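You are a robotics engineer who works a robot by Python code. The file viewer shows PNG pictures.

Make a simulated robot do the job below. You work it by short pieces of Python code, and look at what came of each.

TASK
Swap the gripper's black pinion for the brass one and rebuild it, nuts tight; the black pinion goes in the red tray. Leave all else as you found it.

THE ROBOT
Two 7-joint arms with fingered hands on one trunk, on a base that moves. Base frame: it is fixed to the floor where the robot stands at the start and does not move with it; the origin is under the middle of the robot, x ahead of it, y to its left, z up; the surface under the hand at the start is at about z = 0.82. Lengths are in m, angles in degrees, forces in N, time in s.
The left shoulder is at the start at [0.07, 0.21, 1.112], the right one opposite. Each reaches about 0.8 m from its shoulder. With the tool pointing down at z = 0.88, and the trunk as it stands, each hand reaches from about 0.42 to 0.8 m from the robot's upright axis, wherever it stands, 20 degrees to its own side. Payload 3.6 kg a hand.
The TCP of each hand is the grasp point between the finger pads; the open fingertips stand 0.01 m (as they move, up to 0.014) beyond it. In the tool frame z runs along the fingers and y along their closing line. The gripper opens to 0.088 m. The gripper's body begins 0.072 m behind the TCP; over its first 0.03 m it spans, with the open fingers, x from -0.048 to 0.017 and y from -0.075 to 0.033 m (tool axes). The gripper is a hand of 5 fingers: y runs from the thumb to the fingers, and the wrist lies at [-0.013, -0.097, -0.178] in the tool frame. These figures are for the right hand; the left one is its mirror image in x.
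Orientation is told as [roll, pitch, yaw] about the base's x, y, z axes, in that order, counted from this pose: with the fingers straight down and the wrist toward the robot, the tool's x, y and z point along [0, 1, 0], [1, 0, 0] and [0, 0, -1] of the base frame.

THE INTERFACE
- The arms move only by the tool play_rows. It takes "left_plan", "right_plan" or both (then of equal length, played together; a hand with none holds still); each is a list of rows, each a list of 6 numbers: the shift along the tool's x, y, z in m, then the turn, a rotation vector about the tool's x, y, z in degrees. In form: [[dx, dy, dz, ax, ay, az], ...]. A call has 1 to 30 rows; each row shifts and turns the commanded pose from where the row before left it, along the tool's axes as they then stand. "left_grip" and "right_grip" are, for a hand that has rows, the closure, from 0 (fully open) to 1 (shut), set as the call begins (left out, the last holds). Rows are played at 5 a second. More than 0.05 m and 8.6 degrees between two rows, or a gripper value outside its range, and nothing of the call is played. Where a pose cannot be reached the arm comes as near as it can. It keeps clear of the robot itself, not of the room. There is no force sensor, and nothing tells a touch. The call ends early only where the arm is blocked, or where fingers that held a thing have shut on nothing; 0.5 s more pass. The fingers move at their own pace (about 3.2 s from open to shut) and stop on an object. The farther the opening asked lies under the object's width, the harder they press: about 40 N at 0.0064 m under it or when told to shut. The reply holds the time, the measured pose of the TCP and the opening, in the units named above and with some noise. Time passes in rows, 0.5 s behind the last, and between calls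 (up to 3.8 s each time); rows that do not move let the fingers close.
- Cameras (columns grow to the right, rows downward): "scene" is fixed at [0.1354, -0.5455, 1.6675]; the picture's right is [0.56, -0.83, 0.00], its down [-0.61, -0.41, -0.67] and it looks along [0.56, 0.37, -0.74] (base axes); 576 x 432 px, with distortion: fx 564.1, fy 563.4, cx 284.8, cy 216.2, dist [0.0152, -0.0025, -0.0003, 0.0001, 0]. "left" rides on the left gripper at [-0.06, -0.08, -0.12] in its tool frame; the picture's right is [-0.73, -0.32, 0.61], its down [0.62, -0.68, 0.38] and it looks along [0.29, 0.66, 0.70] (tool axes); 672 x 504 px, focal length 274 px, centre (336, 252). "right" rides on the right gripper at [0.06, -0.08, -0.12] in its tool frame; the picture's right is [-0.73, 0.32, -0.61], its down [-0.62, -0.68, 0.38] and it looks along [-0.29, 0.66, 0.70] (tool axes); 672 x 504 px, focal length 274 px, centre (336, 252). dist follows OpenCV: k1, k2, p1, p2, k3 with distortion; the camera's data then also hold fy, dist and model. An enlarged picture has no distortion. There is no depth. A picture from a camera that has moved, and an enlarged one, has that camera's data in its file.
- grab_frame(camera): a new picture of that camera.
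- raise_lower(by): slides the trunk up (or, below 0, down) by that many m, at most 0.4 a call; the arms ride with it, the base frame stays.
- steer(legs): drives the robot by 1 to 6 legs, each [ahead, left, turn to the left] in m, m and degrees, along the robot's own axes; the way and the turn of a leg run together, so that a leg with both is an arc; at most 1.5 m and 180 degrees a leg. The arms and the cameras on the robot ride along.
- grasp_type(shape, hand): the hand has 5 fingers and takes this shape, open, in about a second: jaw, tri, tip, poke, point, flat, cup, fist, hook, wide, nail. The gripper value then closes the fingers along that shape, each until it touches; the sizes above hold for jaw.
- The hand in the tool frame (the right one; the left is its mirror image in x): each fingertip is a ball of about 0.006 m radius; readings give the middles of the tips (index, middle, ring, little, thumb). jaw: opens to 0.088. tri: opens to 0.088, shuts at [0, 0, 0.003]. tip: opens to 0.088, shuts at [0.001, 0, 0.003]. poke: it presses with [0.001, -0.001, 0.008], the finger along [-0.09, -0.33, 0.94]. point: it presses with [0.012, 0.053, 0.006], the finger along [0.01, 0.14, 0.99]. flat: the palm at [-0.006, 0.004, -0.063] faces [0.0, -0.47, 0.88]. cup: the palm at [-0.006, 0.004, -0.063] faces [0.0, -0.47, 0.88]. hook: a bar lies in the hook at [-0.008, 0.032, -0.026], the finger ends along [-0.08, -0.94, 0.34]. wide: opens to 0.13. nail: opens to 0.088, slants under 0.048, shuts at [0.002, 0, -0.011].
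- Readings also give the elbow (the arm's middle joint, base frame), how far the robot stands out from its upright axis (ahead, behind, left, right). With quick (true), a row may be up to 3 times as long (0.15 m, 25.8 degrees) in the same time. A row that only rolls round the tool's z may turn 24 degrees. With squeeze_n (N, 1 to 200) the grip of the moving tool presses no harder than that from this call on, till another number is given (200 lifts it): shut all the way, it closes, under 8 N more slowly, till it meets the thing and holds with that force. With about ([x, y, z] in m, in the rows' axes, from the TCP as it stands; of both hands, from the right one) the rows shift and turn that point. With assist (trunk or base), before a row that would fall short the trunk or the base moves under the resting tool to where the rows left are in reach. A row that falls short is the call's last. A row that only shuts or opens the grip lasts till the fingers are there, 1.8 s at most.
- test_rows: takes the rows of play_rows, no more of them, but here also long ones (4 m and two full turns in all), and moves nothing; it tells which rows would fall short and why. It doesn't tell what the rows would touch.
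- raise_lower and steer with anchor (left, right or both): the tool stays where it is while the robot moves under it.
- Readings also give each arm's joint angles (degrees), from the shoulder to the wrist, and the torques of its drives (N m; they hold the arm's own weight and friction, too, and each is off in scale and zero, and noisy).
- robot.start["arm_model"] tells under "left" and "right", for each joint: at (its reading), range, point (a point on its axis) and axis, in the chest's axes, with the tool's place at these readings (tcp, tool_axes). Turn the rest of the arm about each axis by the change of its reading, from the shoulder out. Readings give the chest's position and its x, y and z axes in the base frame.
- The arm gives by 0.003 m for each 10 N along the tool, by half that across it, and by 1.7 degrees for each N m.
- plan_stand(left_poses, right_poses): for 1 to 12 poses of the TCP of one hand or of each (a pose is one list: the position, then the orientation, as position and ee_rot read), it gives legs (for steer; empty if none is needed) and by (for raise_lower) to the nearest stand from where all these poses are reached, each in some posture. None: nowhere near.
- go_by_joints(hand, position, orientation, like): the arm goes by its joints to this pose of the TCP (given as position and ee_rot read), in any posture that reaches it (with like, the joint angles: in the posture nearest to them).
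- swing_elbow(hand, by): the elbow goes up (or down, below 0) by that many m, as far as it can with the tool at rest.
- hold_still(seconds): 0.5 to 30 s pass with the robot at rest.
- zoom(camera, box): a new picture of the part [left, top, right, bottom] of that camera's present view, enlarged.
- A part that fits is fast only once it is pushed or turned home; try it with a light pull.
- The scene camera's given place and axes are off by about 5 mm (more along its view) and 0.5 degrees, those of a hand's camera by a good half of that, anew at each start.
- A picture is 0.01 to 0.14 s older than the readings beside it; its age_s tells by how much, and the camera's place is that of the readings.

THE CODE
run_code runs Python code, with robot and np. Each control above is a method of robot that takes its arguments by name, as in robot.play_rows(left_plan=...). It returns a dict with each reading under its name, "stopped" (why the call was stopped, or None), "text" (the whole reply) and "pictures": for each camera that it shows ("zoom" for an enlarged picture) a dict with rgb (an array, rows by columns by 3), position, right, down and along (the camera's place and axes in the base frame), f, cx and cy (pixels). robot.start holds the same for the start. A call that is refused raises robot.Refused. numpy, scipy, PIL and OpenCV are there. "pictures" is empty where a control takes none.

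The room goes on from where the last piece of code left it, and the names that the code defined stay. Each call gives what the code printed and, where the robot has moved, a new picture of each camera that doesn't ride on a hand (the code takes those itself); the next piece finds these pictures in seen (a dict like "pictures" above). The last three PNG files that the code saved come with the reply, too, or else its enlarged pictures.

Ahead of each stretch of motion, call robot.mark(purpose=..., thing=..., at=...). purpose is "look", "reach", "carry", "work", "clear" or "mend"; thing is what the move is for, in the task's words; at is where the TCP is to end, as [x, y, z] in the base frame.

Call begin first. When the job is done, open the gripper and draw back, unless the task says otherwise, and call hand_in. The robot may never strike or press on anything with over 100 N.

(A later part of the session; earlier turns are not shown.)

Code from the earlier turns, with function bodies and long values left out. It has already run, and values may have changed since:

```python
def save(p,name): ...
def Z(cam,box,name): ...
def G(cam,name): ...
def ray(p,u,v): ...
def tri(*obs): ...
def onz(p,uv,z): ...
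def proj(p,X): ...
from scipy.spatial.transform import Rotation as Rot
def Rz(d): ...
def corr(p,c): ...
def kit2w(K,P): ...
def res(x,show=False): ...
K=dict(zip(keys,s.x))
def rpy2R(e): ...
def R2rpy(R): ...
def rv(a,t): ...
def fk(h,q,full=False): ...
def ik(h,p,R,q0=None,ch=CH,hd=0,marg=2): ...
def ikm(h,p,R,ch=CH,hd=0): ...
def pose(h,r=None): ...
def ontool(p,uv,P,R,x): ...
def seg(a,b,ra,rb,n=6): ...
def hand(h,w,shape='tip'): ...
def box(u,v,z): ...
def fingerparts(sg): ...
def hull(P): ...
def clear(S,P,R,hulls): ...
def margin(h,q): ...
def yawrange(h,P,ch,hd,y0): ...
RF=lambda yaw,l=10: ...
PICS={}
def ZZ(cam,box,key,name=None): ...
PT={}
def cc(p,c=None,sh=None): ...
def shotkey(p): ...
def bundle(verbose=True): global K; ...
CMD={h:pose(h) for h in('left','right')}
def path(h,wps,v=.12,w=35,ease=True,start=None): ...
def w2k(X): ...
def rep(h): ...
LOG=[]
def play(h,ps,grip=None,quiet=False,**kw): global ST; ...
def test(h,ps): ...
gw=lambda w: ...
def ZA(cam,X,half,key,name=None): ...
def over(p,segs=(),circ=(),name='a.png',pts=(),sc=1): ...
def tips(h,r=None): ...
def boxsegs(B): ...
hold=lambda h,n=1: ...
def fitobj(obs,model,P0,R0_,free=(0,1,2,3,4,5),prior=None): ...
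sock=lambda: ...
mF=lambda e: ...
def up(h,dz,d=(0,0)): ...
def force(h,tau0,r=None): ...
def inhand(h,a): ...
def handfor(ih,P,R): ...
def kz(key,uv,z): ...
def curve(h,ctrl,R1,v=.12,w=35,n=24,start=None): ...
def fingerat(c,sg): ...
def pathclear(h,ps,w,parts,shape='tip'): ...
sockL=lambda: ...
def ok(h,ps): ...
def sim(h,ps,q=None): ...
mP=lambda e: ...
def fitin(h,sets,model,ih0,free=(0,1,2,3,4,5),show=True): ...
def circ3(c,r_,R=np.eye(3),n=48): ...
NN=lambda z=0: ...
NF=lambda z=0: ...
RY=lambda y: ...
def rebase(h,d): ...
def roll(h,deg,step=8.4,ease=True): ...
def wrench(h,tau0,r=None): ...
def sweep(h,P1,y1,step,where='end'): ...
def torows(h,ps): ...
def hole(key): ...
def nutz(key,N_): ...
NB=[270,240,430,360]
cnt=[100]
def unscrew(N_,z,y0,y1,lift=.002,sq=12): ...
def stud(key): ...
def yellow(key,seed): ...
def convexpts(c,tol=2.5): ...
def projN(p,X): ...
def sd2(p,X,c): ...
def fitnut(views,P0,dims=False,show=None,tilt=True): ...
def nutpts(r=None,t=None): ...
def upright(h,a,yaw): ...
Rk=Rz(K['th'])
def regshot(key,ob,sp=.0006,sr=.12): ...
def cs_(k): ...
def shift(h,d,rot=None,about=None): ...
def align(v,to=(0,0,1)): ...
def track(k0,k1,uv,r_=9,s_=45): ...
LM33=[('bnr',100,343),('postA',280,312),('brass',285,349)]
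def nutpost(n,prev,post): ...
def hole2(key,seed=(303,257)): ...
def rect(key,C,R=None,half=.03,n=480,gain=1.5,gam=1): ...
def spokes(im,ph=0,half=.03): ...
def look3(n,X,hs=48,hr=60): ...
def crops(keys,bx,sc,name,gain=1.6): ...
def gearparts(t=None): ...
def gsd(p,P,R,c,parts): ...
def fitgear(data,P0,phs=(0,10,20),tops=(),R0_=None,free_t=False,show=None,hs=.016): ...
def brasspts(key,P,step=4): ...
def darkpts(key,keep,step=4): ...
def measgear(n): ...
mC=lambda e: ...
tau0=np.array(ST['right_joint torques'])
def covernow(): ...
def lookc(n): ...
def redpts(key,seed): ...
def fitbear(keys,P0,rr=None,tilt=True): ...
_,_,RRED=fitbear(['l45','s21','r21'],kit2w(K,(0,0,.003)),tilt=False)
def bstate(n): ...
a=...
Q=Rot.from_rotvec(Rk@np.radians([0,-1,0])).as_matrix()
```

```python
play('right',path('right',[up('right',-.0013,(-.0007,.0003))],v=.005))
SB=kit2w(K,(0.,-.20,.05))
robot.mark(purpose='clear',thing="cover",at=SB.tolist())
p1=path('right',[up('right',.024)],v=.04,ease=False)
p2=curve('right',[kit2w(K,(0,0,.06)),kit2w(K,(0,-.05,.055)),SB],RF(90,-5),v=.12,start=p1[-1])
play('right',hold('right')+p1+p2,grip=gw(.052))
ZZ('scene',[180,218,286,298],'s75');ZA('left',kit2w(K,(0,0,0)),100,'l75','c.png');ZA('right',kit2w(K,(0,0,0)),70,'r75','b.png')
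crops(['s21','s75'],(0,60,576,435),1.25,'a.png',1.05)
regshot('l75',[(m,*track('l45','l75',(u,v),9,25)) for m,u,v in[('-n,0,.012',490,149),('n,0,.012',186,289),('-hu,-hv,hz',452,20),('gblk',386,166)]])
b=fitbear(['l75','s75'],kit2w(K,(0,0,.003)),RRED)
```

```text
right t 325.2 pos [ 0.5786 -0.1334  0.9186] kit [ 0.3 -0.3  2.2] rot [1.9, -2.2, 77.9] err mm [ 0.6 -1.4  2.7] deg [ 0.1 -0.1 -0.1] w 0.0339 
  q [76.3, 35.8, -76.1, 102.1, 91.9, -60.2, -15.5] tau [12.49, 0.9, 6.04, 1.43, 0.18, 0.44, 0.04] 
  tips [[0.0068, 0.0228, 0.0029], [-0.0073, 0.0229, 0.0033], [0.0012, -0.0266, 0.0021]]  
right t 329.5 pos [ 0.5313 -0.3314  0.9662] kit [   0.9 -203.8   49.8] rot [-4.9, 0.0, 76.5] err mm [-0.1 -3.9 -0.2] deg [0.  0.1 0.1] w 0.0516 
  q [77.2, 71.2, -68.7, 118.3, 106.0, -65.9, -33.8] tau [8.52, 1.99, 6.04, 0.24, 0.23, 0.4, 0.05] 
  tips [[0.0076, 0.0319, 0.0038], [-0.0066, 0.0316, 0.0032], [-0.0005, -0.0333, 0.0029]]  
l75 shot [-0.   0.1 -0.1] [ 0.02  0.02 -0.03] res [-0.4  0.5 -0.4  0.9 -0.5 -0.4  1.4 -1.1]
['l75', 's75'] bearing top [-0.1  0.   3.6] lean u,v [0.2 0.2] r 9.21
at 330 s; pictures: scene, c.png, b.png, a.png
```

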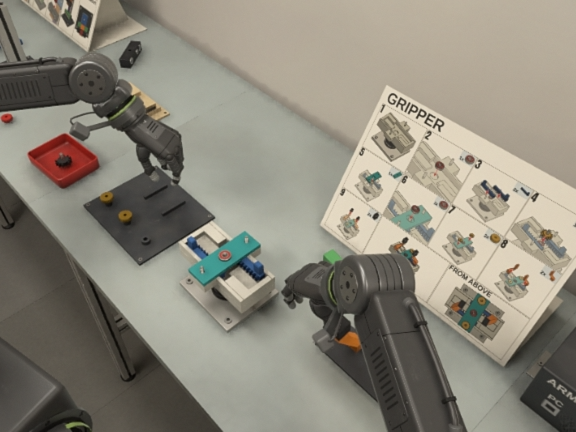

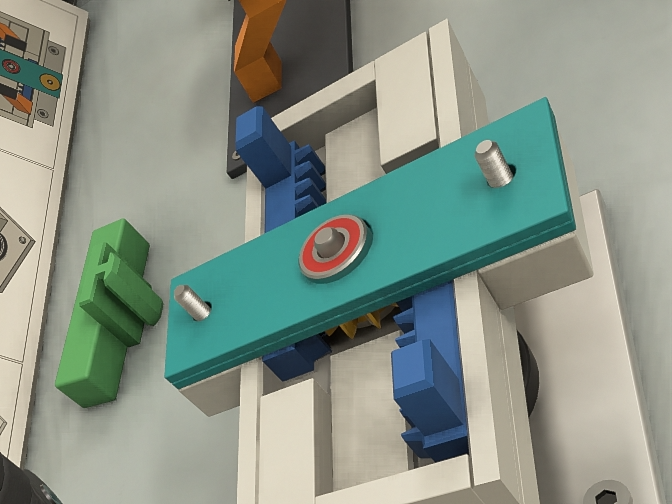

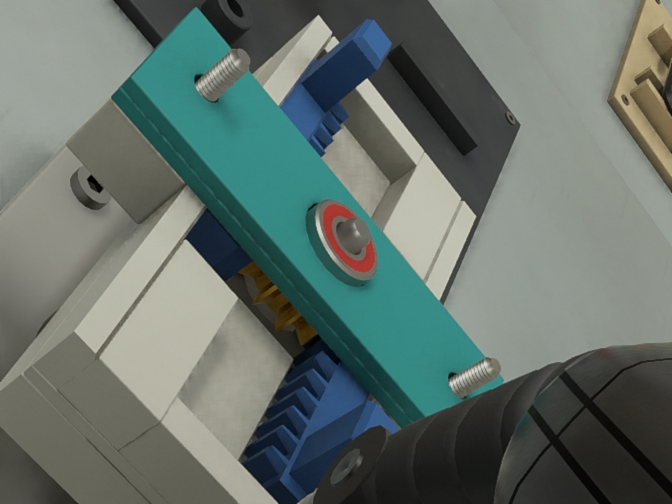

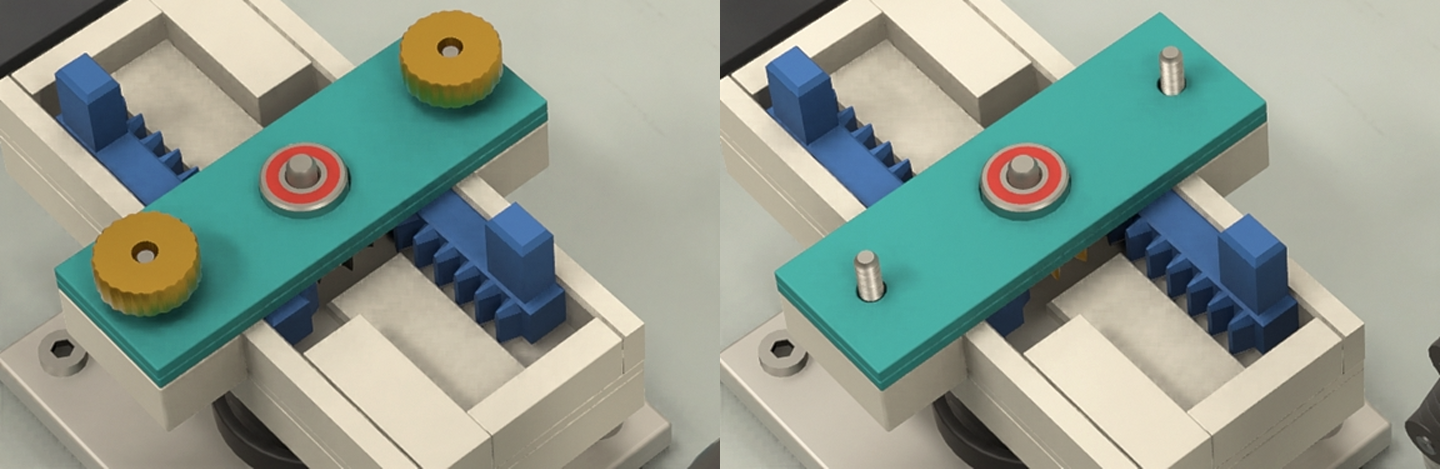

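```python
regshot('r44',[(m,*track('r33','r44',(u,v),12,15)) for m,u,v in LM33+[('bnl',282,157)] if m!='postA'])
ZA('scene',PT['postB'],48,'s76')
NA,e=tri((cs_('s76'),track('s42','s76',(383,286),10)),(cs_('r44'),track('r42','r44',(330,284),9,28)));print((NA-PT['postA'])*1e3,e)
NBp,e=tri((cs_('s76'),track('s33','s76',(261,173),10)),(cs_('r44'),track('r42','r44',(361,230),9,8)));print((NBp-PT['postB'])*1e3,e)
def picknut(X,name):
    G_=X-[0,0,.0008];robot.mark(purpose='reach',thing=name,at=G_.tolist())
    P0=CMD['left'][0];p1=curve('left',[np.r_[P0[:2]*.8+G_[:2]*.2,max(P0[2],.99)],G_+[0,0,.11],G_+[0,0,.02]],RY(-10),v=.16,w=38)
    play('left',p1+path('left',[(G_,RY(-10))],v=.022,start=p1[-1]),grip=gw(.038))
    e=pose('left')[0]-G_
    if np.abs(e).max()>.0012:play('left',[shift('left',-.7*e)])
    play('left',hold('left',2),grip=1,squeeze_n=11)
assert np.linalg.norm(NA-PT['postA']-[0,0,.011])<.002
robot.mark(purpose='reach',thing='far nut',at=NA.tolist())
ST=robot.grasp_type(shape='tri',hand='left')
picknut(NA,'far nut');ZZ('left',NB,'l77')
robot.mark(purpose='carry',thing='far nut',at=NF(.018).tolist())
play('left',path('left',[up('left',.025)],v=.03))
ZZ('left',NB,'l78','a.png');ZA('scene',PT['postB'],48,'s78','b.png')
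a=fitnut([('l78',hole2('l78'))],pose('left')[0]);print(inhand('left',a)[0],hole2('l78'))
```

```text
r44 shot [0.1 0.3 0.1] [-0.08  0.06  0.05] res [ 0.1 -0.1 -0.1  0.7  0.2 -0.3]
[ 0.3599  0.3088 11.2327] [0.0, 0.0]
[ 0.6976  0.3769 11.5146] [0.0001, 0.0001]
left t 334.1 pos [0.5909 0.13   0.8471] kit [-49.6 258.7 -69.3] rot [0.0, 0.0, -9.5] err mm [-0.3 -1.6 -1.4] deg [-0.  -0.   0.5] w 0.0376 
  q [97.0, 67.0, -115.0, 119.5, 49.6, -49.0, 60.5] tau [8.52, -0.3, 5.32, 0.31, -0.46, 0.23, 0.01] 
  tips [[-0.0063, 0.0247, 0.0024], [0.007, 0.0248, 0.0035], [-0.0005, -0.0249, 0.0033]]  
left t 334.6 pos [0.5914 0.1315 0.8482] kit [-49.4 260.2 -68.2] rot [0.0, 0.0, -9.5] err mm [-0.  -1.3 -1.3] deg [-0.  -0.   0.5] w 0.0376 
  q [97.2, 67.3, -115.0, 119.6, 49.9, -49.0, 60.1] tau [9.25, 0.46, 5.41, -0.04, -0.43, 0.24, -0.02] 
  tips [[-0.0063, 0.0247, 0.0024], [0.007, 0.0248, 0.0035], [-0.0005, -0.0249, 0.0033]]  
left t 336.7 pos [0.5915 0.1311 0.8478] kit [-49.3 259.9 -68.6] rot [0.0, 0.0, -9.5] err mm [ 0.1 -1.7 -1.7] deg [-0.  -0.   0.5] w 0.0193 
  q [97.1, 67.2, -114.9, 119.6, 49.8, -49.0, 60.2] tau [8.66, -0.05, 5.07, 0.37, -0.42, 0.22, -0.07] 
  tips [[-0.0069, 0.0152, 0.0028], [0.007, 0.0152, 0.0026], [0.0005, -0.0166, 0.0025]]  
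left t 338.2 pos [0.589  0.1329 0.8727] kit [-52.1 261.  -43.7] rot [0.0, 0.0, -9.5] err mm [-2.4  0.1 -1.8] deg [-0.  -0.   0.5] w 0.0193 
  q [99.8, 68.4, -113.3, 121.0, 54.0, -51.5, 57.5] tau [9.85, 0.2, 5.78, 0.45, -0.4, 0.17, -0.08] 
  tips [[-0.0069, 0.0152, 0.0028], [0.007, 0.0152, 0.0026], [0.0005, -0.0166, 0.0025]]  
top kit [-50.8 259.4 -43.5] tilt [ 2.1 -0.5] med 0.6
[-0.0018  0.0011 -0.0002] [313. 253.]
at 338 s; pictures: scene, a.png, b.png
```

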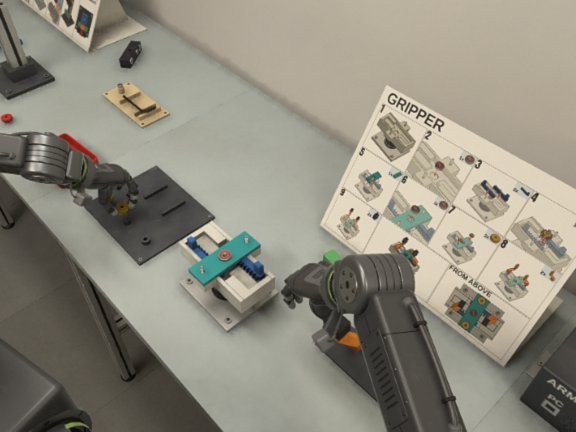

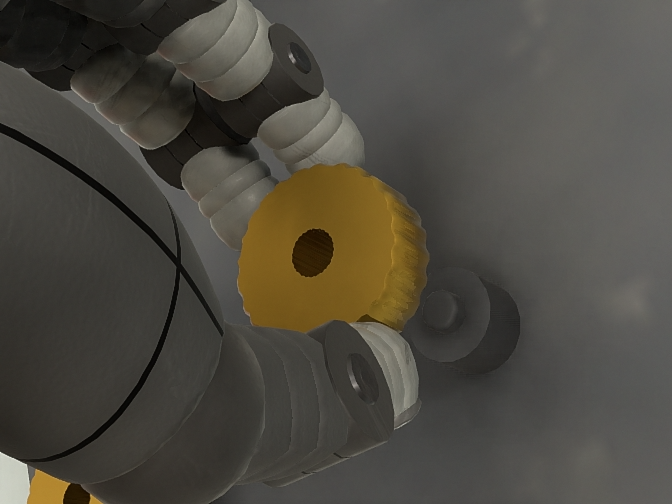

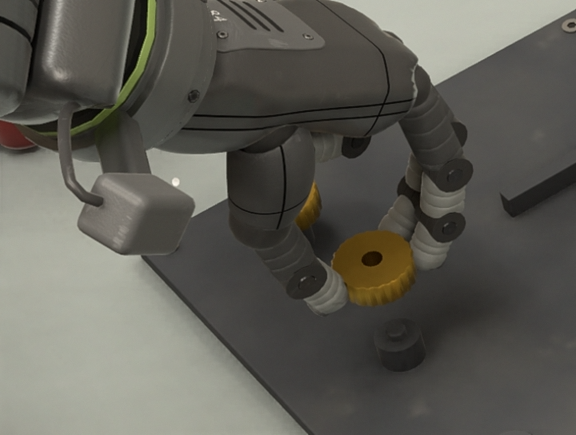

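```python
E=np.array([np.array(r_['left_position'])-c_[0] for h,c_,r_ in LOG if h=='left'][5:]);print(E.mean(0)*1e3,np.median(E,0)*1e3,E.std(0)*1e3)
rebase('left',np.median(E,0))
def tostud(a,N_,yaw):
    tN,RN=upright('left',a,yaw);tN=.6*tN+.4*np.array([-.001,0,-.0012])
    tg=(N_(.030)-RN@tN,RN)
    p1=curve('left',[CMD['left'][0]+[0,0,.13],tg[0]+[0,.03,.07],tg[0]+[0,0,.012]],RN,v=.14);ps=p1+path('left',[tg],v=.015,start=p1[-1])
    print(np.array([w2k(p) for p,_ in p1]).T[1:].round(3))
    if ok('left',ps):play('left',ps)
def lookn(n):
    ZZ('left',NB,'l'+n);ZZ('left',[250,180,510,420],'l'+n+'w','c.png');ZA('right',kit2w(K,(0,0,0.012)),74,'r'+n,'b.png');ZZ('scene',[180,208,286,288],'s'+n,'a.png')
tostud(a,NF,0);lookn('79')
```

```text
[-0.099  -0.5747 -0.7824] [-0.0427 -0.6369 -0.6944] [1.0408 1.0015 1.0501]
[[ 0.26   0.253  0.239  0.221  0.2    0.177  0.154  0.129  0.105  0.08
   0.055  0.031  0.009  0.001]
 [-0.029 -0.004  0.018  0.036  0.05   0.06   0.067  0.072  0.074  0.074
   0.071  0.064  0.051  0.041]]
left t 342.9 pos [ 0.6252 -0.1437  0.9445] kit [48.   0.7 28.1] rot [-2.2, 0.4, 0.1] err mm [ 0.8 -0.8 -1.3] deg [-0.2 -0.2  0.1] w 0.0196 
  q [110.5, 15.5, -111.2, 101.2, 68.2, -67.4, 94.2] tau [13.97, 2.14, 5.68, -1.44, -0.65, -0.04, -0.1] 
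  tips [[-0.0085, 0.0154, 0.0041], [0.0069, 0.0149, 0.0017], [0.0005, -0.0166, 0.0025]]
at 343 s; pictures: scene, c.png, b.png, a.png
```

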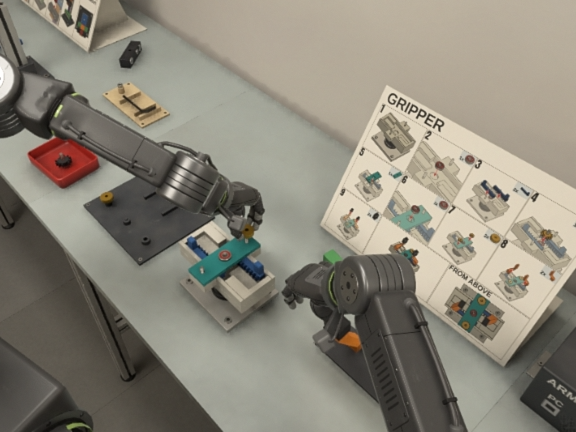

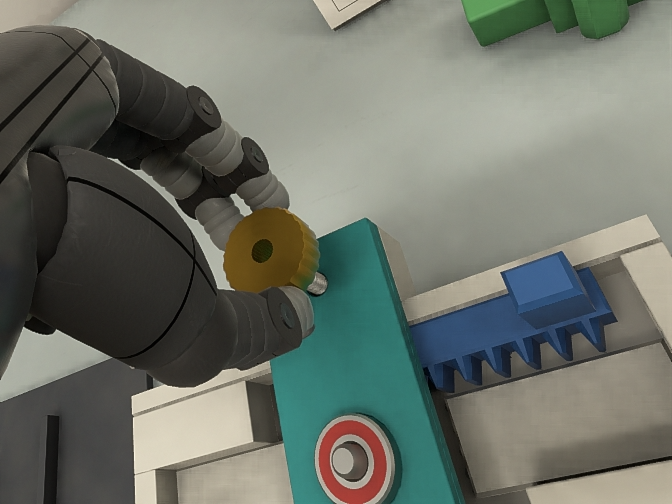

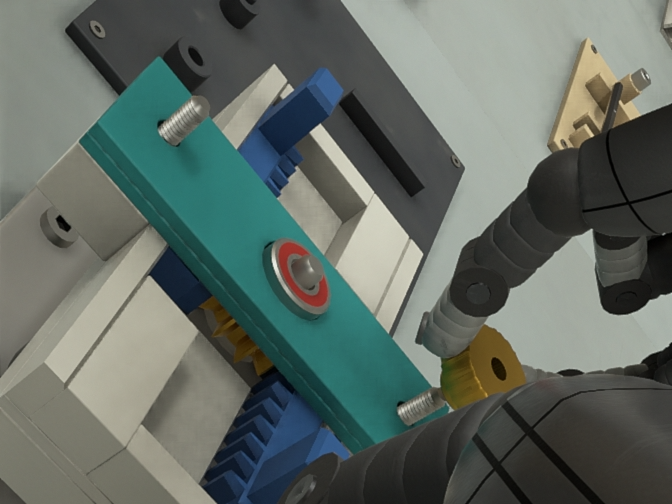

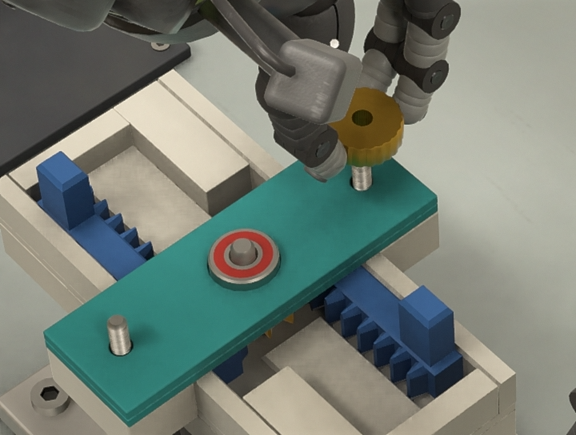

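```python
LMN=[('-n,0,.012',203,107),('0,0,hs',316,267),('bnr',97,30),('bfl',456,160),('hu,hv,hz',425,253),('-hu,-hv,hz',45,362)]
regshot('r79',LMN);regshot('l79w',[('0,0,hs',343,461),('hu,-hv,hz',646,215),('hu,hv,hz',132,396)])
print(proj(cs_('s79'),NN(.012)),proj(cs_('s79'),kit2w(K,(0,0,K['hs']))),proj(cs_('s79'),NF(0)),proj(cs_('r79'),NF(0.012)),proj(cs_('l79w'),NF(0)))
ob=[('l79',hole2('l79')),('s79',(362,117)),('r79',(499,369))]
X,e=tri(*[(cs_(k),uv) for k,uv in ob]);print(ob[0],w2k(X)*1e3,e)
a=fitnut(ob[:1],X);print('hub',w2k(X-a[1][:,2]*.0144)*1e3)
```

```text
r79 shot [ 1.1 -0.8 -0.2] [-0.    0.07  0.06] res [ 0.2 -2.5  0.2 -0.6 -0.  -0.4  0.2  2.4 -1.9 -0.1  1.8  1.4]
l79w shot [-0.4 -0.5 -0.1] [ 0.02 -0.08 -0.01] res [ 0.3 -0.7  0.2 -0.3 -1.2  0.7]
[117.0368 321.4481] [242.7936 246.1898] [362.4861 181.4717] [441.7966 394.717 ] [316.2994 283.1075]
('l79', array([314., 250.])) [49.9533  0.2144 29.1343] [0.0002, 0.0003, 0.0001]
top kit [50.5  0.6 28. ] tilt [2.9 1.1] med 0.63
hub [49.6741  0.9314 14.7548]
at 343 s; pictures: none, as the robot has not moved
```

```python
def measnut(n,prev,N_):
    lookn(n);regshot('r'+n,[(m,*track('r79','r'+n,(u,v),10,12)) for m,u,v in LMN[1:]])
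    ob=[('l'+n,hole2('l'+n)),('s'+n,track(prev[1][0],'s'+n,prev[1][1],13)),('r'+n,track(prev[2][0],'r'+n,prev[2][1],12))]
    X,e=tri(*[(cs_(k),uv) for k,uv in ob]);X2,e2=tri(*[(cs_(k),uv) for k,uv in ob[1:]]);print(ob[0],'rel stud',Rk.T@(X-N_())*1e3,e,Rk.T@(X2-N_())*1e3,e2);return ob,Rk.T@((X+X2)/2-N_())
Q=Rot.from_rotvec(Rk@np.radians([-1.8,-.6,0])).as_matrix()
play('left',path('left',[shift('left',Rk@[-.0015,-.0002,-.001],Q)],v=.005,w=4))
ob,d=measnut('80',ob,NF);tau0=np.array(ST['left_joint torques'])
if np.hypot(*d[:2])<.0009:
    play('left',path('left',[up('left',-.005,-.5*d[:2])],v=.008));ob,d=measnut('81',ob,NF)
```

```text
left t 344.0 pos [ 0.6233 -0.1427  0.9432] kit [46.   1.2 26.8] rot [-4.0, 0.5, 0.1] err mm [ 0.4  0.1 -1.6] deg [-0.1  0.1  0.1] w 0.0189 
  q [110.0, 16.7, -111.0, 102.4, 67.3, -66.4, 95.4] tau [12.74, 2.14, 5.66, -1.3, -0.74, 0.06, 0.01] 
  tips [[-0.0074, 0.016, 0.004], [0.0075, 0.0139, 0.0018], [0.0003, -0.0173, 0.0032]]  
r80 shot [ 1.1 -0.6  0.1] [0.01 0.08 0.05] res [ 0.4 -1.3 -0.  -1.   0.3  2.1 -1.8 -0.6  1.7  0.6]
('l80', array([317.5, 251. ])) rel stud [-0.6287 -0.7045 27.8331] [0.0007, 0.0008, 0.0002] [ 0.2031  0.9223 26.9106] [0.0001, 0.0001]
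left t 345.4 pos [ 0.623  -0.1434  0.9397] kit [45.8  0.5 23.3] rot [-4.0, 0.6, 0.1] err mm [ 0.  -0.6 -0.1] deg [-0.1  0.2  0.1] w 0.019 
  q [109.5, 16.7, -111.2, 102.5, 66.7, -66.3, 95.8] tau [13.45, 1.84, 5.77, -1.37, -0.62, -0.03, -0.01] 
  tips [[-0.0074, 0.016, 0.004], [0.0075, 0.0139, 0.0018], [0.0003, -0.0173, 0.0032]]  
r81 shot [ 1.1 -0.7  0.1] [0.01 0.08 0.05] res [ 0.4 -1.3 -0.1 -1.   0.2  2.2 -1.7 -0.6  1.7  0.6]
('l81', array([316.5, 252.5])) rel stud [-0.8466 -0.5198 23.52  ] [0.0008, 0.0008, 0.0002] [-0.0064  0.8801 22.7524] [0.0, 0.0]
at 345 s; pictures: scene, c.png, b.png, a.png
```

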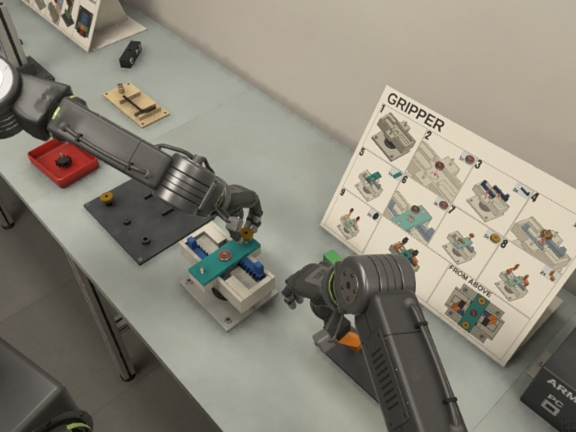

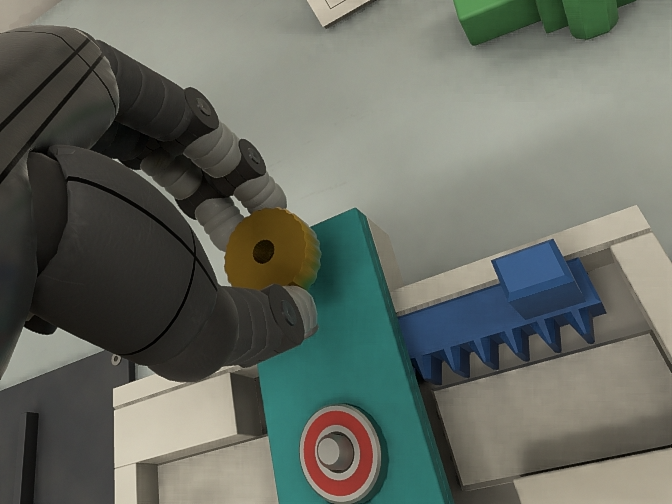

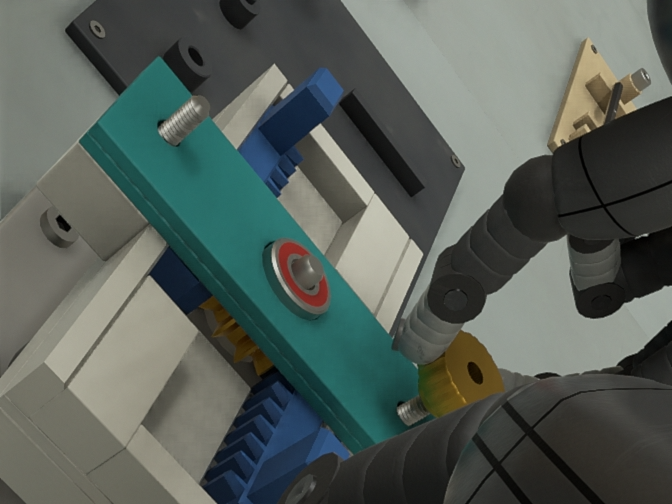

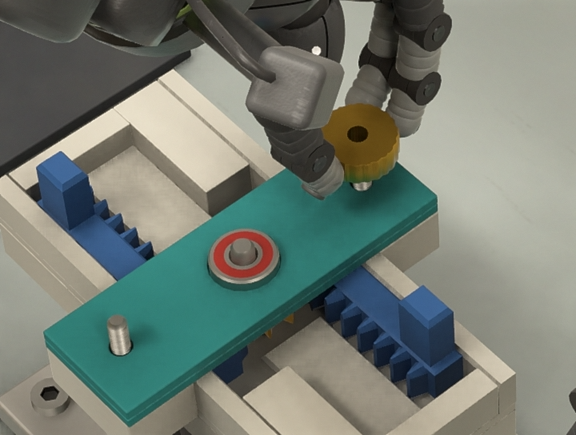

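```python
play('left',path('left',[up('left',-.0055)],v=.008));ob,d=measnut('82',ob,NF)
def startturn(N_,y1,dz=-.0005):
    P0,R0_=CMD['left'];y0=R2rpy(R0_)[2];C=N_(w2k(P0)[2]);tilt=Rot.from_matrix(RY(y0).T@R0_).as_rotvec();n=int(np.ceil(abs(y1-y0)/7.5));out=[]
    wt=np.r_[.5,np.ones(n-1),.5]
    for t in np.cumsum(wt)/wt.sum():
        out.append((C+Rz((y1-y0)*t)@(P0-C)*(1-.7*t)+[0,0,dz*t],RY(y0+(y1-y0)*t)@Rot.from_rotvec(tilt*(1-t)).as_matrix()))
    return out
if d[2]<.0198:
    robot.mark(purpose='work',thing='far nut',at=NF(.0135).tolist())
    play('left',startturn(NF,-122));ZZ('left',NB,'l83')
    crops(['l82','l83'],(220,150,440,360),2.5,'a.png')
```

```text
left t 346.9 pos [ 0.6242 -0.142   0.9338] kit [46.7  2.1 17.4] rot [-4.0, 0.5, 0.1] err mm [ 1.2  0.8 -0.5] deg [-0.1  0.1  0.1] w 0.0191 
  q [108.9, 16.7, -111.5, 102.8, 65.7, -66.1, 96.5] tau [11.93, 1.1, 4.12, -0.87, -0.22, -0.24, -0.06] 
  tips [[-0.0082, 0.0158, 0.0037], [0.0073, 0.0147, 0.0032], [0.0004, -0.016, 0.0015]]  
weak match r82 (425, 253) 0.78235817
r82 shot [ 1.1 -0.7  0.1] [0.01 0.08 0.07] res [ 0.4 -1.5 -0.1 -1.   0.2  2.1 -1.7 -0.1  1.7  0.5]
('l82', array([313., 242.])) rel stud [ 0.4603  0.4152 17.9339] [0.0004, 0.0003, 0.0002] [ 0.6444  1.1112 17.457 ] [0.0, 0.0]
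left t 351.1 pos [ 0.6263 -0.1453  0.9338] kit [49.5 -0.6 17.4] rot [-0.1, -0.3, -121.5] err mm [ 0.5 -1.2  0. ] deg [-0.2  0.2  0.5] w 0.0199 
  q [91.4, 12.2, -92.8, 59.5, 128.9, -79.4, -78.3] tau [16.12, 2.72, 4.84, -0.97, -0.17, 0.23, -0.19] 
  tips [[-0.0073, 0.016, 0.0032], [0.0076, 0.0143, 0.0027], [0.0004, -0.016, 0.0015]]
at 351 s; pictures: scene, c.png, b.png, a.png
```

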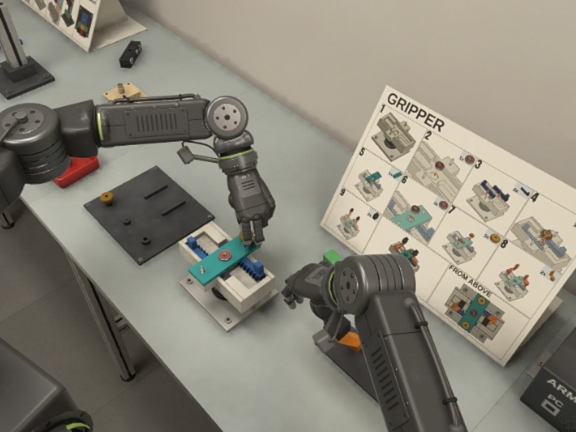

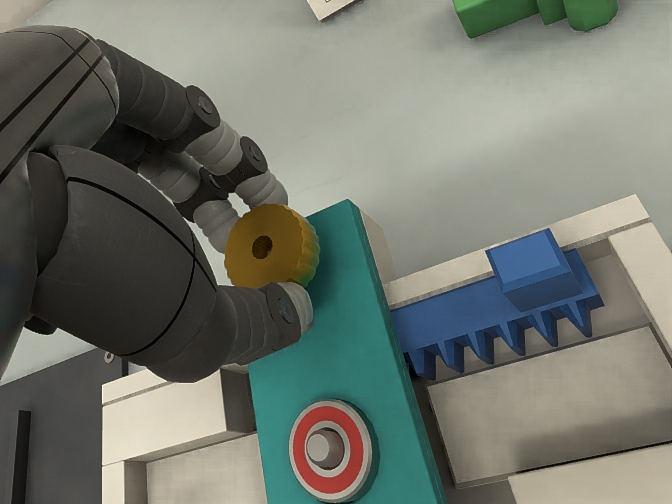

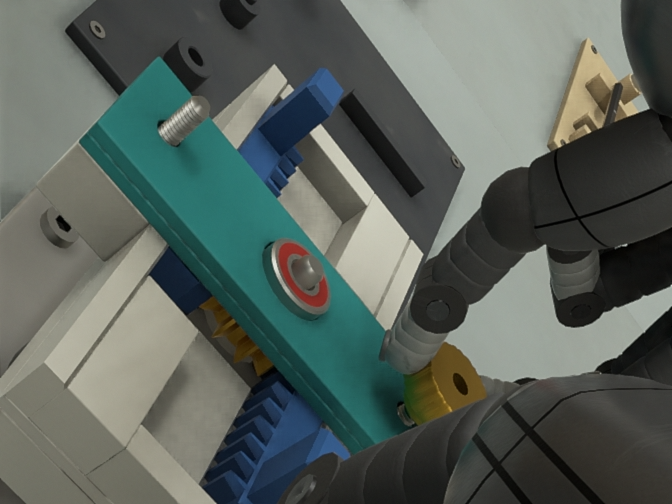

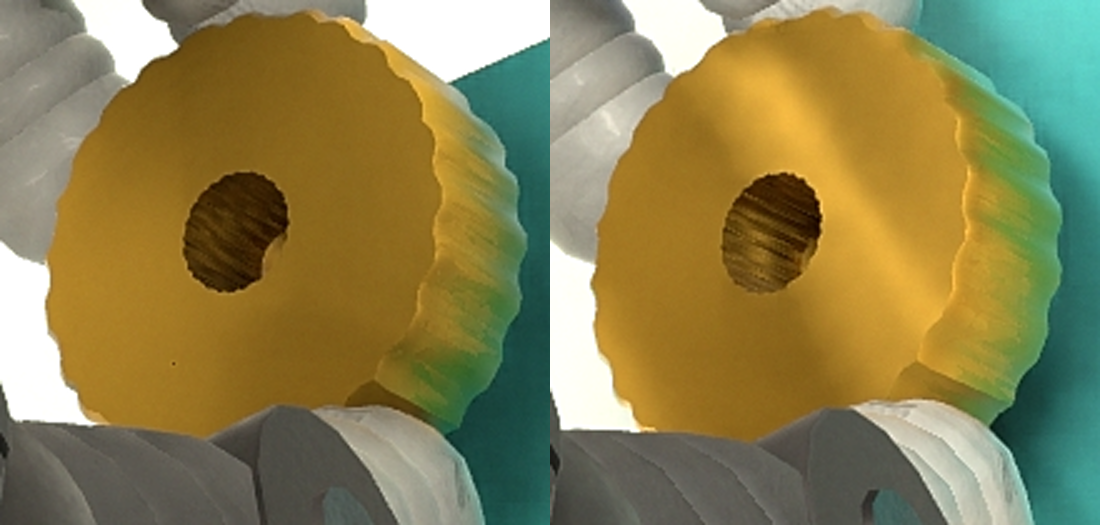

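```python
def screw(N_,z,y0,y1,dz=-.0007,sq=12,step=12):
    if not play('left',hold('left')+sweep('left',N_(z),y0,17,'start'),grip=gw(.038),quiet=True):return
    cnt[0]+=1;k='n%d'%cnt[0];ZZ('left',NB,k+'o')
    if not play('left',hold('left')+sweep('left',N_(z+dz),y1,step,'start'),grip=1,squeeze_n=sq):return
    ZZ('left',NB,k);return k
rise=.0036;ks=['l83']
for i in range(2):
    k=screw(NF,.0133+rise,48,-122,dz=-.0013);ks.append(k);rise-=.00047
crops(ks,(260,195,370,305),4,'a.png',2)
```

```text
left t 360.3 pos [ 0.6231 -0.1444  0.9327] kit [46.2 -0.5 16.3] rot [-0.1, -0.1, -121.7] err mm [-2.  -0.   0.7] deg [-0.   0.1  0.3] w 0.0164 
  q [92.1, 12.4, -94.0, 60.1, 129.8, -78.8, -78.4] tau [17.09, 3.56, 4.81, -3.44, -1.38, 1.6, -0.46] 
  tips [[-0.0071, 0.013, 0.0033], [0.0083, 0.015, 0.004], [0.0004, -0.0163, 0.0013]]  
left t 369.9 pos [ 0.6237 -0.1448  0.9315] kit [46.8 -0.7 15.1] rot [-0.1, -0.2, -121.6] err mm [-1.4 -0.4 -0. ] deg [-0.1  0.2  0.4] w 0.0173 
  q [92.7, 12.6, -94.8, 60.4, 130.7, -78.3, -78.5] tau [15.92, 2.99, 4.09, -2.3, -0.88, 0.35, -0.28] 
  tips [[-0.0081, 0.0133, 0.0046], [0.0088, 0.0137, 0.0035], [0.0001, -0.0168, 0.0023]]
at 370 s; pictures: scene, a.png
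```

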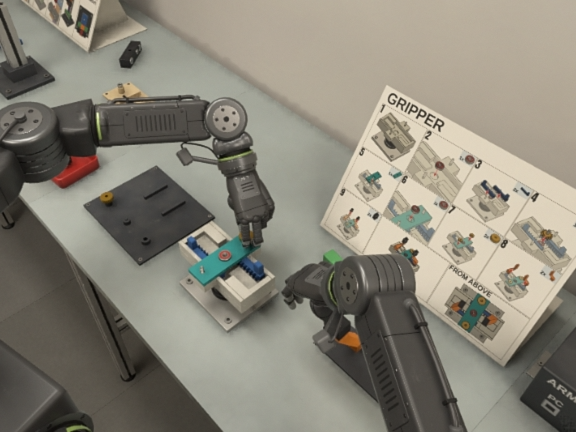

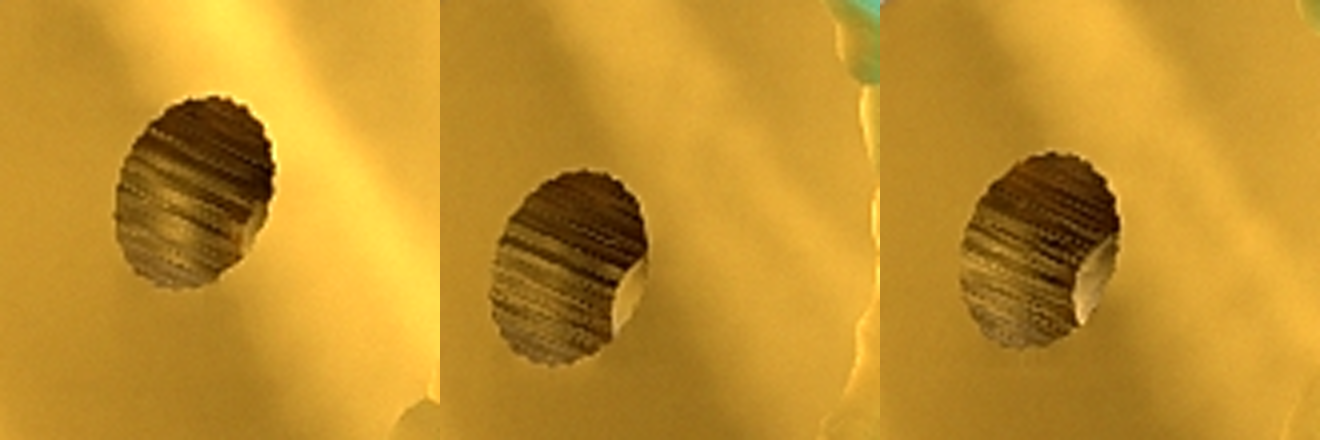

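```python
ks=[]
for i in range(5):
    k=screw(NF,.0135+rise,48,-122,dz=-.0004)
    if k is None:break
    ks.append(k);rise-=.00047
print(rise);crops([ks[0],ks[2],ks[3],ks[4],'l37'],(270,210,345,295),4,'a.png',2)
```

```text
left t 379.2 pos [ 0.624  -0.1448  0.9316] kit [47.1 -0.7 15.2] rot [0.3, -0.1, -121.5] err mm [-1.1 -0.4 -0.5] deg [-0.2 -0.2  0.5] w 0.018 
  q [92.0, 12.9, -93.4, 61.0, 129.2, -78.5, -78.0] tau [16.21, 2.94, 4.26, -1.71, -0.62, 0.23, -0.19] 
  tips [[-0.0064, 0.0135, 0.0035], [0.0077, 0.015, 0.0027], [0.0, -0.0173, 0.002]]  
left t 388.8 pos [ 0.6232 -0.145   0.9318] kit [46.4 -1.1 15.4] rot [0.2, -0.1, -121.7] err mm [-1.9 -0.6  0.1] deg [-0.2 -0.1  0.3] w 0.017 
  q [92.0, 12.6, -93.6, 60.6, 129.5, -78.6, -78.3] tau [15.55, 3.65, 4.07, -2.1, -0.89, 0.29, -0.18] 
  tips [[-0.0073, 0.0146, 0.0037], [0.0082, 0.0129, 0.002], [0.0005, -0.017, 0.002]]  
left t 398.2 pos [ 0.6249 -0.1441  0.9311] kit [47.9  0.2 14.7] rot [0.1, -0.3, -121.8] err mm [-0.2  0.3 -0.1] deg [-0.3  0.1  0.2] w 0.0178 
  q [92.0, 12.7, -93.2, 60.4, 129.3, -79.0, -78.3] tau [17.55, 3.18, 5.0, -2.34, -0.68, 0.76, -0.29] 
  tips [[-0.0087, 0.0136, 0.0034], [0.0085, 0.0152, 0.0032], [0.001, -0.0156, 0.0022]]  
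left t 407.8 pos [ 0.625  -0.1457  0.9297] kit [48.3 -1.3 13.3] rot [0.2, 0.0, -121.7] err mm [-0.1 -1.3 -1. ] deg [-0.1 -0.2  0.3] w 0.0188 
  q [91.9, 12.8, -93.3, 60.7, 129.2, -78.6, -78.2] tau [15.22, 2.77, 4.55, -0.8, -0.33, -0.15, -0.12] 
  tips [[-0.008, 0.0141, 0.0027], [0.0072, 0.0145, 0.0033], [0.0018, -0.0171, 0.0027]]  
left t 416.9 pos [ 0.6254 -0.145   0.9309] kit [48.5 -0.5 14.5] rot [0.2, -0.3, -121.7] err mm [ 0.3 -0.6  0.6] deg [-0.4 -0.   0.3] w 0.0169 
  q [92.9, 12.7, -94.7, 60.5, 130.9, -78.3, -78.7] tau [16.23, 3.26, 4.44, -2.27, -0.6, 0.23, -0.21] 
  tips [[-0.0092, 0.0142, 0.0044], [0.0071, 0.0157, 0.0029], [-0.0003, -0.016, 0.0018]]  
0.0003100000000000003
at 417 s; pictures: scene, a.png
```

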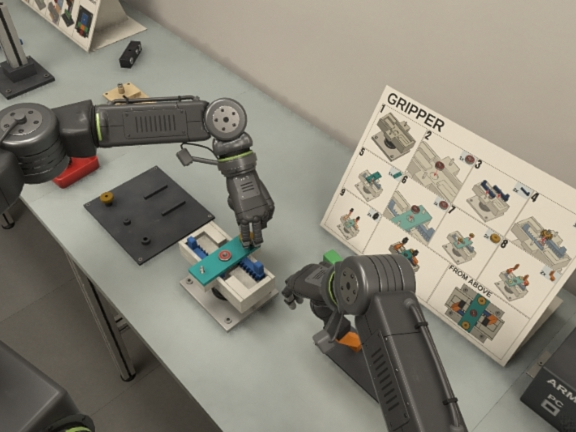

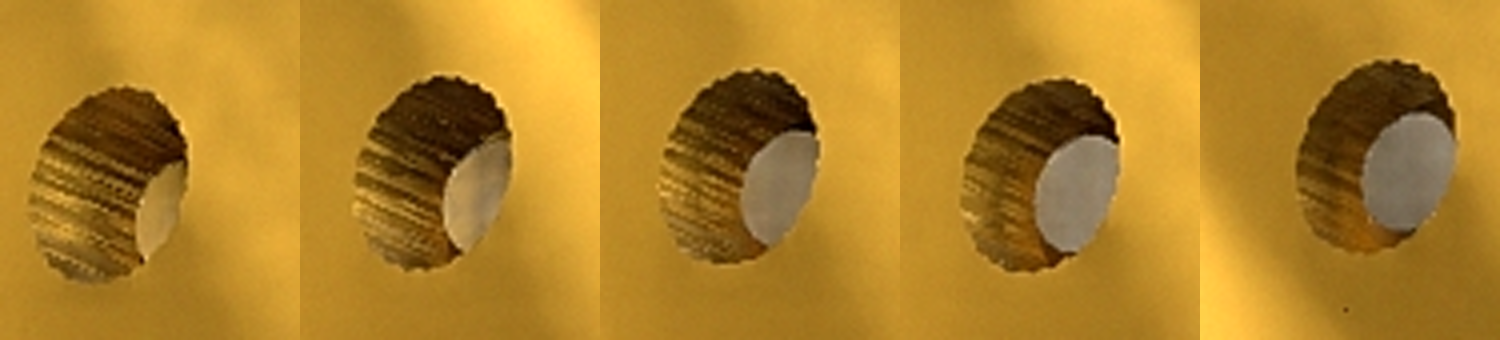

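```python
def flute(key,z=None,scan=False):
    p=cs_(key);h_=hole2(key);z=K['cz']+K['hn'] if z is None else z;C=onz(p,h_,z)
    m,c=yellow(key,h_);c=convexpts(c,4);X=np.array([onz(p,uv,z) for uv in c])-C
    r_=np.hypot(X[:,0],X[:,1]);t=np.arctan2(X[:,1],X[:,0]);d=C-p['position'];t0=np.arctan2(d[1],d[0]);dt=(t-t0+np.pi)%(2*np.pi)-np.pi
    g=(abs(dt)<np.radians(85))&(abs(r_-.0124)<.001);t,dt,r_=t[g],dt[g],r_[g]
    def fit(n):
        x=np.linalg.lstsq(np.c_[np.cos(n*t),np.sin(n*t),np.vander(dt,4)],r_,rcond=None)[0];return round(float(np.degrees(np.arctan2(x[1],x[0]))/n%(360/n)),1),round(float(np.hypot(*x[:2])*1e3),3)
    return [(n,fit(n)[1]) for n in range(18,33)] if scan else fit(24)
print(flute('l37',scan=True))
for k in['l24','l25','l26','l27','l37','l38','l39']:print(k,flute(k))
for k in ks:print(k,flute(k+'o'),flute(k))
```

```text
[(18, 0.032), (19, 0.026), (20, 0.018), (21, 0.037), (22, 0.019), (23, 0.114), (24, 0.153), (25, 0.094), (26, 0.019), (27, 0.021), (28, 0.008), (29, 0.021), (30, 0.033), (31, 0.033), (32, 0.013)]
l24 (13.7, 0.17)
l25 (13.2, 0.143)
l26 (5.4, 0.141)
l27 (2.2, 0.114)
l37 (13.4, 0.153)
l38 (13.2, 0.14)
l39 (2.0, 0.131)
n119 (8.7, 0.137) (2.1, 0.118)
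n120 (3.5, 0.156) (7.6, 0.157)
n121 (6.3, 0.123) (14.0, 0.159)
n122 (14.0, 0.154) (2.9, 0.164)
n123 (2.9, 0.143) (12.7, 0.152)
at 417 s; pictures: none, as the robot has not moved
```

```python
k=screw(NF,.0136,48,-122,dz=-.0002,sq=14);print(flute(k+'o'),flute(k))
def tighten(N_,y0,sq=30,nmax=4):
    play('left',hold('left')+sweep('left',N_(.0135),y0,17,'start'),grip=gw(.038),quiet=True)
    cnt[0]+=1;k0='t%d'%cnt[0];ZZ('left',NB,k0);ph=flute(k0)[0];print('start phase',ph);out=[k0];t0=np.array(ST['left_joint torques'])
    for i in range(nmax):
        if not play('left',(hold('left') if i==0 else [])+roll('left',-22.5,5),**(dict(grip=1,squeeze_n=sq) if i==0 else {})):break
        k=k0+'_%d'%i;ZZ('left',NB,k);p2=flute(k)[0];d=(ph-p2)%15;ph=p2;out.append(k);print('  turned mod 15:',round(d,1),'wrench',wrench('left',t0))
        if not 5<d<10:break
    return out
ts=tighten(NF,-10)
crops([k,ts[0],ts[-1],'l37'],(270,210,345,295),4,'a.png',2);save(PICS[ts[-1]],'b.png')
```

```text
left t 426.3 pos [ 0.626  -0.1463  0.9304] kit [49.4 -1.7 14. ] rot [-0.3, -0.4, -121.9] err mm [ 0.9 -1.9  0.6] deg [-0.2  0.5  0.1] w 0.0175 
  q [92.8, 12.3, -95.3, 59.9, 131.2, -78.4, -79.0] tau [16.05, 2.67, 3.55, -0.29, 0.09, -0.87, 0.08] 
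  tips [[-0.0077, 0.0152, 0.0041], [0.007, 0.0143, 0.0031], [0.0008, -0.0159, 0.0028]]  
(12.5, 0.148) (10.4, 0.132)
start phase 8.9
left t 433.3 pos [ 0.6261 -0.1441  0.9297] kit [49.   0.5 13.3] rot [0.0, 0.0, -32.1] err mm [ 1.   0.3 -0.2] deg [0.  0.  0.4] w 0.011 
  q [116.2, 18.2, -121.9, 101.6, 75.5, -39.9, 62.6] tau [12.92, 1.15, 4.94, -1.3, -0.01, 0.24, -0.06] 
  tips [[-0.0088, 0.0108, 0.0022], [0.009, 0.0102, 0.0025], [-0.0012, -0.0174, 0.0022]]  
  turned mod 15: 13.6 wrench [-1.1  -0.74  0.85 -0.11  0.72 -0.39]
at 433 s; pictures: scene, a.png, b.png
```

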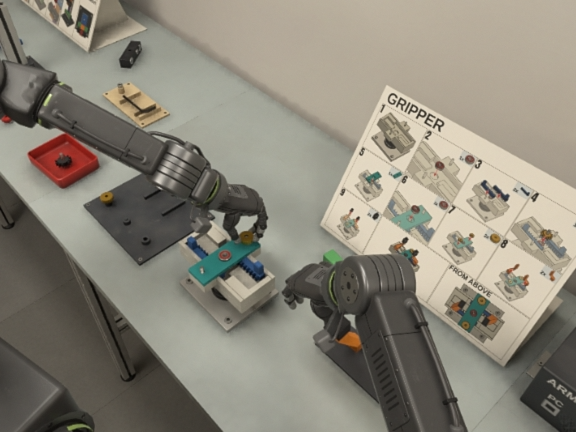

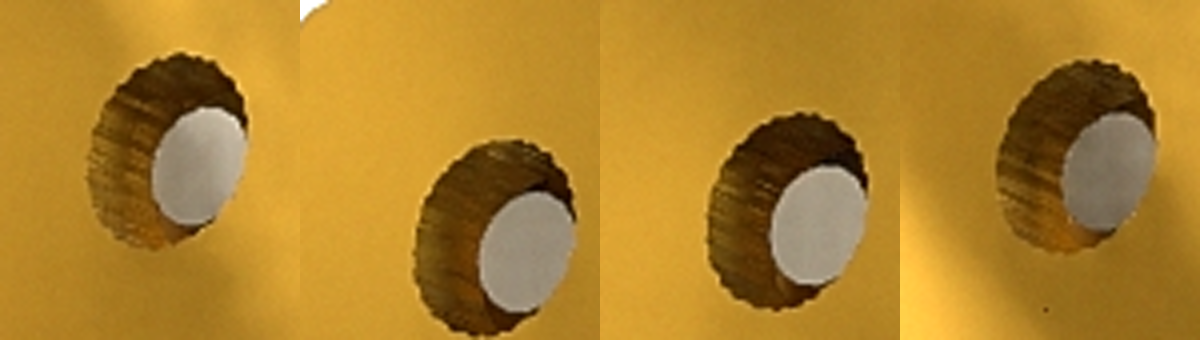

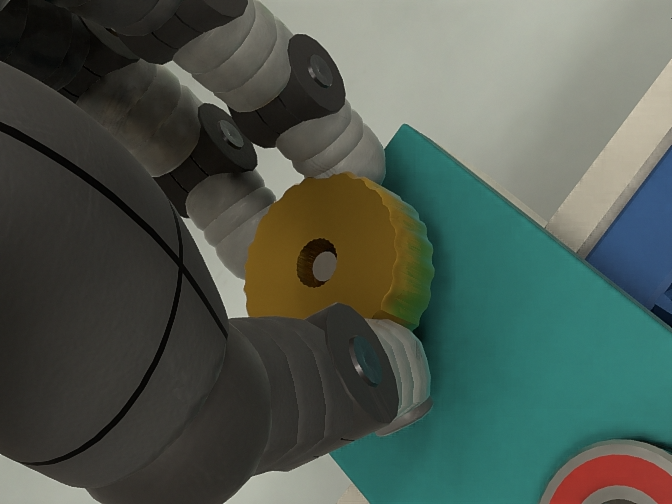

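```python
t0=np.array(LOG[-2][2]['left_joint torques'])
def step(deg,key,**kw):
    play('left',roll('left',-deg,3.5),**kw);ZZ('left',NB,key);print('phase',flute(key),wrench('left',t0))
print(flute(ts[-1]));step(9,'t1x')
crops([ts[-1],'t1x'],(220,140,450,360),2.5,'a.png')
```

```text
(10.3, 0.143)
left t 434.5 pos [ 0.6267 -0.1456  0.9293] kit [50.  -0.8 12.9] rot [0.1, 0.1, -41.1] err mm [ 1.6 -1.2 -0.6] deg [0.1 0.  0.4] w 0.0109 
  q [114.7, 20.0, -120.9, 100.0, 81.6, -35.9, 47.5] tau [11.85, 0.93, 5.31, -1.15, -0.12, 0.54, -0.06] 
  tips [[-0.0088, 0.0108, 0.0022], [0.009, 0.0102, 0.0025], [-0.0012, -0.0174, 0.0022]]  
phase (1.5, 0.143) [-0.21 -1.9  -0.96 -0.32  0.44 -0.54]
at 434 s; pictures: scene, a.png
```

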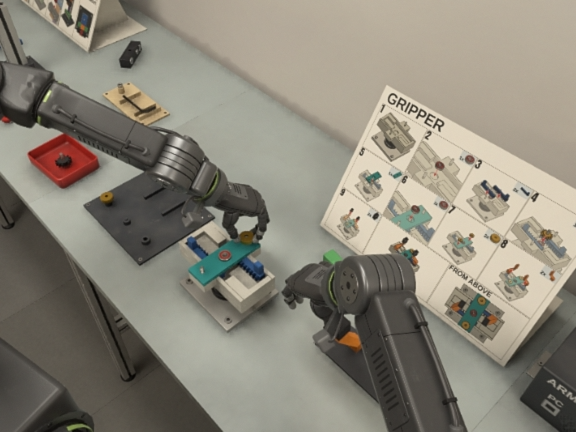

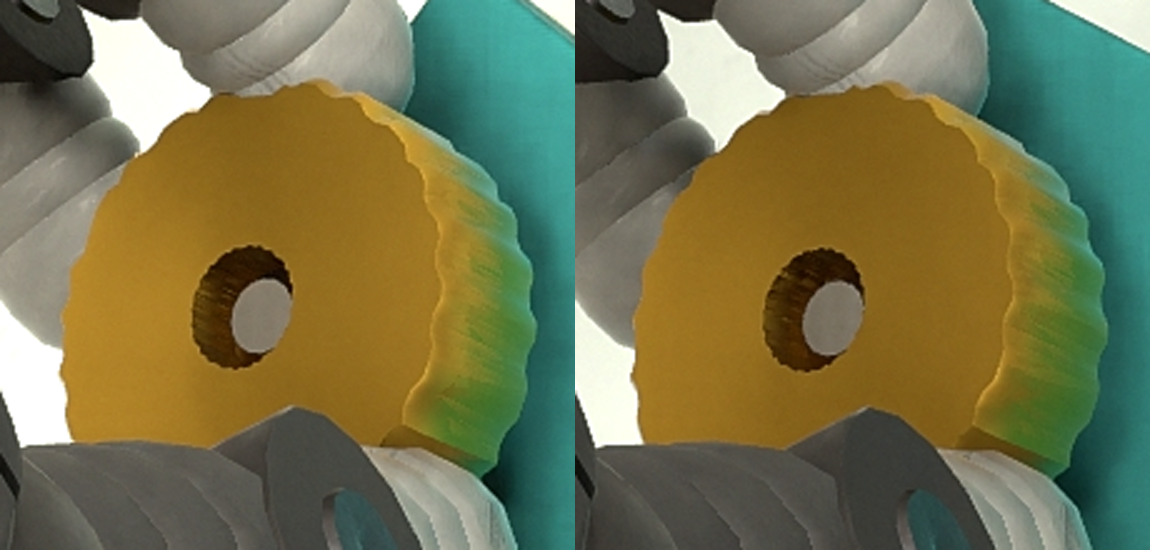

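```python
def more(k0,nmax=3,deg=22.5):
    ph=flute(k0)[0];out=[k0]
    for i in range(nmax):
        if not play('left',roll('left',-deg,5)):break
        k=k0+'m%d'%i;ZZ('left',NB,k);p2=flute(k)[0];lag=(p2-(ph-deg)+3)%15-3;ph=p2;out.append(k);print('  lag mod 15:',round(lag,1),'phase',p2,'wrench',wrench('left',t0))
        if lag>2.5:break
    return out
ts=more('t1x');crops(ts,(220,140,450,360),1.7,'a.png')
```

```text
left t 436.3 pos [ 0.6268 -0.1457  0.9293] kit [50.1 -0.9 12.9] rot [0.1, 0.0, -63.8] err mm [ 1.7 -1.3 -0.6] deg [ 0.  -0.1  0.2] w 0.0108 
  q [106.6, 24.0, -112.3, 93.1, 104.2, -37.2, 0.7] tau [12.81, 2.71, 4.44, -0.72, -0.25, -0.06, -0.17] 
  tips [[-0.009, 0.0116, 0.0039], [0.0067, 0.0114, 0.003], [-0.0008, -0.0172, 0.0024]]  
  lag mod 15: 0.7 phase 9.7 wrench [-7.53  3.25 -0.18 -0.91 -0.98 -0.16]
left t 438.1 pos [ 0.6265 -0.146   0.9291] kit [49.9 -1.3 12.7] rot [0.0, -0.3, -86.1] err mm [ 1.4 -1.6 -0.8] deg [-0.3 -0.   0.4] w 0.0124 
  q [96.3, 23.5, -99.4, 82.6, 117.7, -51.8, -36.0] tau [13.23, 2.76, 4.58, 0.2, -0.21, -0.8, -0.15] 
  tips [[-0.0058, 0.0137, 0.004], [0.0091, 0.0101, 0.0028], [-0.0044, -0.0164, 0.0018]]  
  lag mod 15: -1.5 phase 0.7 wrench [-14.01   3.11   1.32  -0.37  -1.82   0.64]
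left t 439.8 pos [ 0.6244 -0.1517  0.9287] kit [49.2 -7.3 12.3] rot [0.2, -0.3, -109.0] err mm [-0.7 -7.3 -1.2] deg [-0.3 -0.1  0. ] w 0.0073 
  q [91.5, 17.3, -92.8, 69.4, 125.0, -68.8, -63.7] tau [16.24, 9.64, 2.91, -3.29, -1.62, -2.78, -0.08] 
  tips [[-0.0069, 0.0078, 0.0022], [0.0063, 0.0057, 0.0005], [0.0104, 0.0118, -0.0109]]  
  lag mod 15: 1.9 phase 10.1 wrench [-13.52  17.22   5.82  -0.13  -1.25   0.44]
at 440 s; pictures: scene, a.png
```

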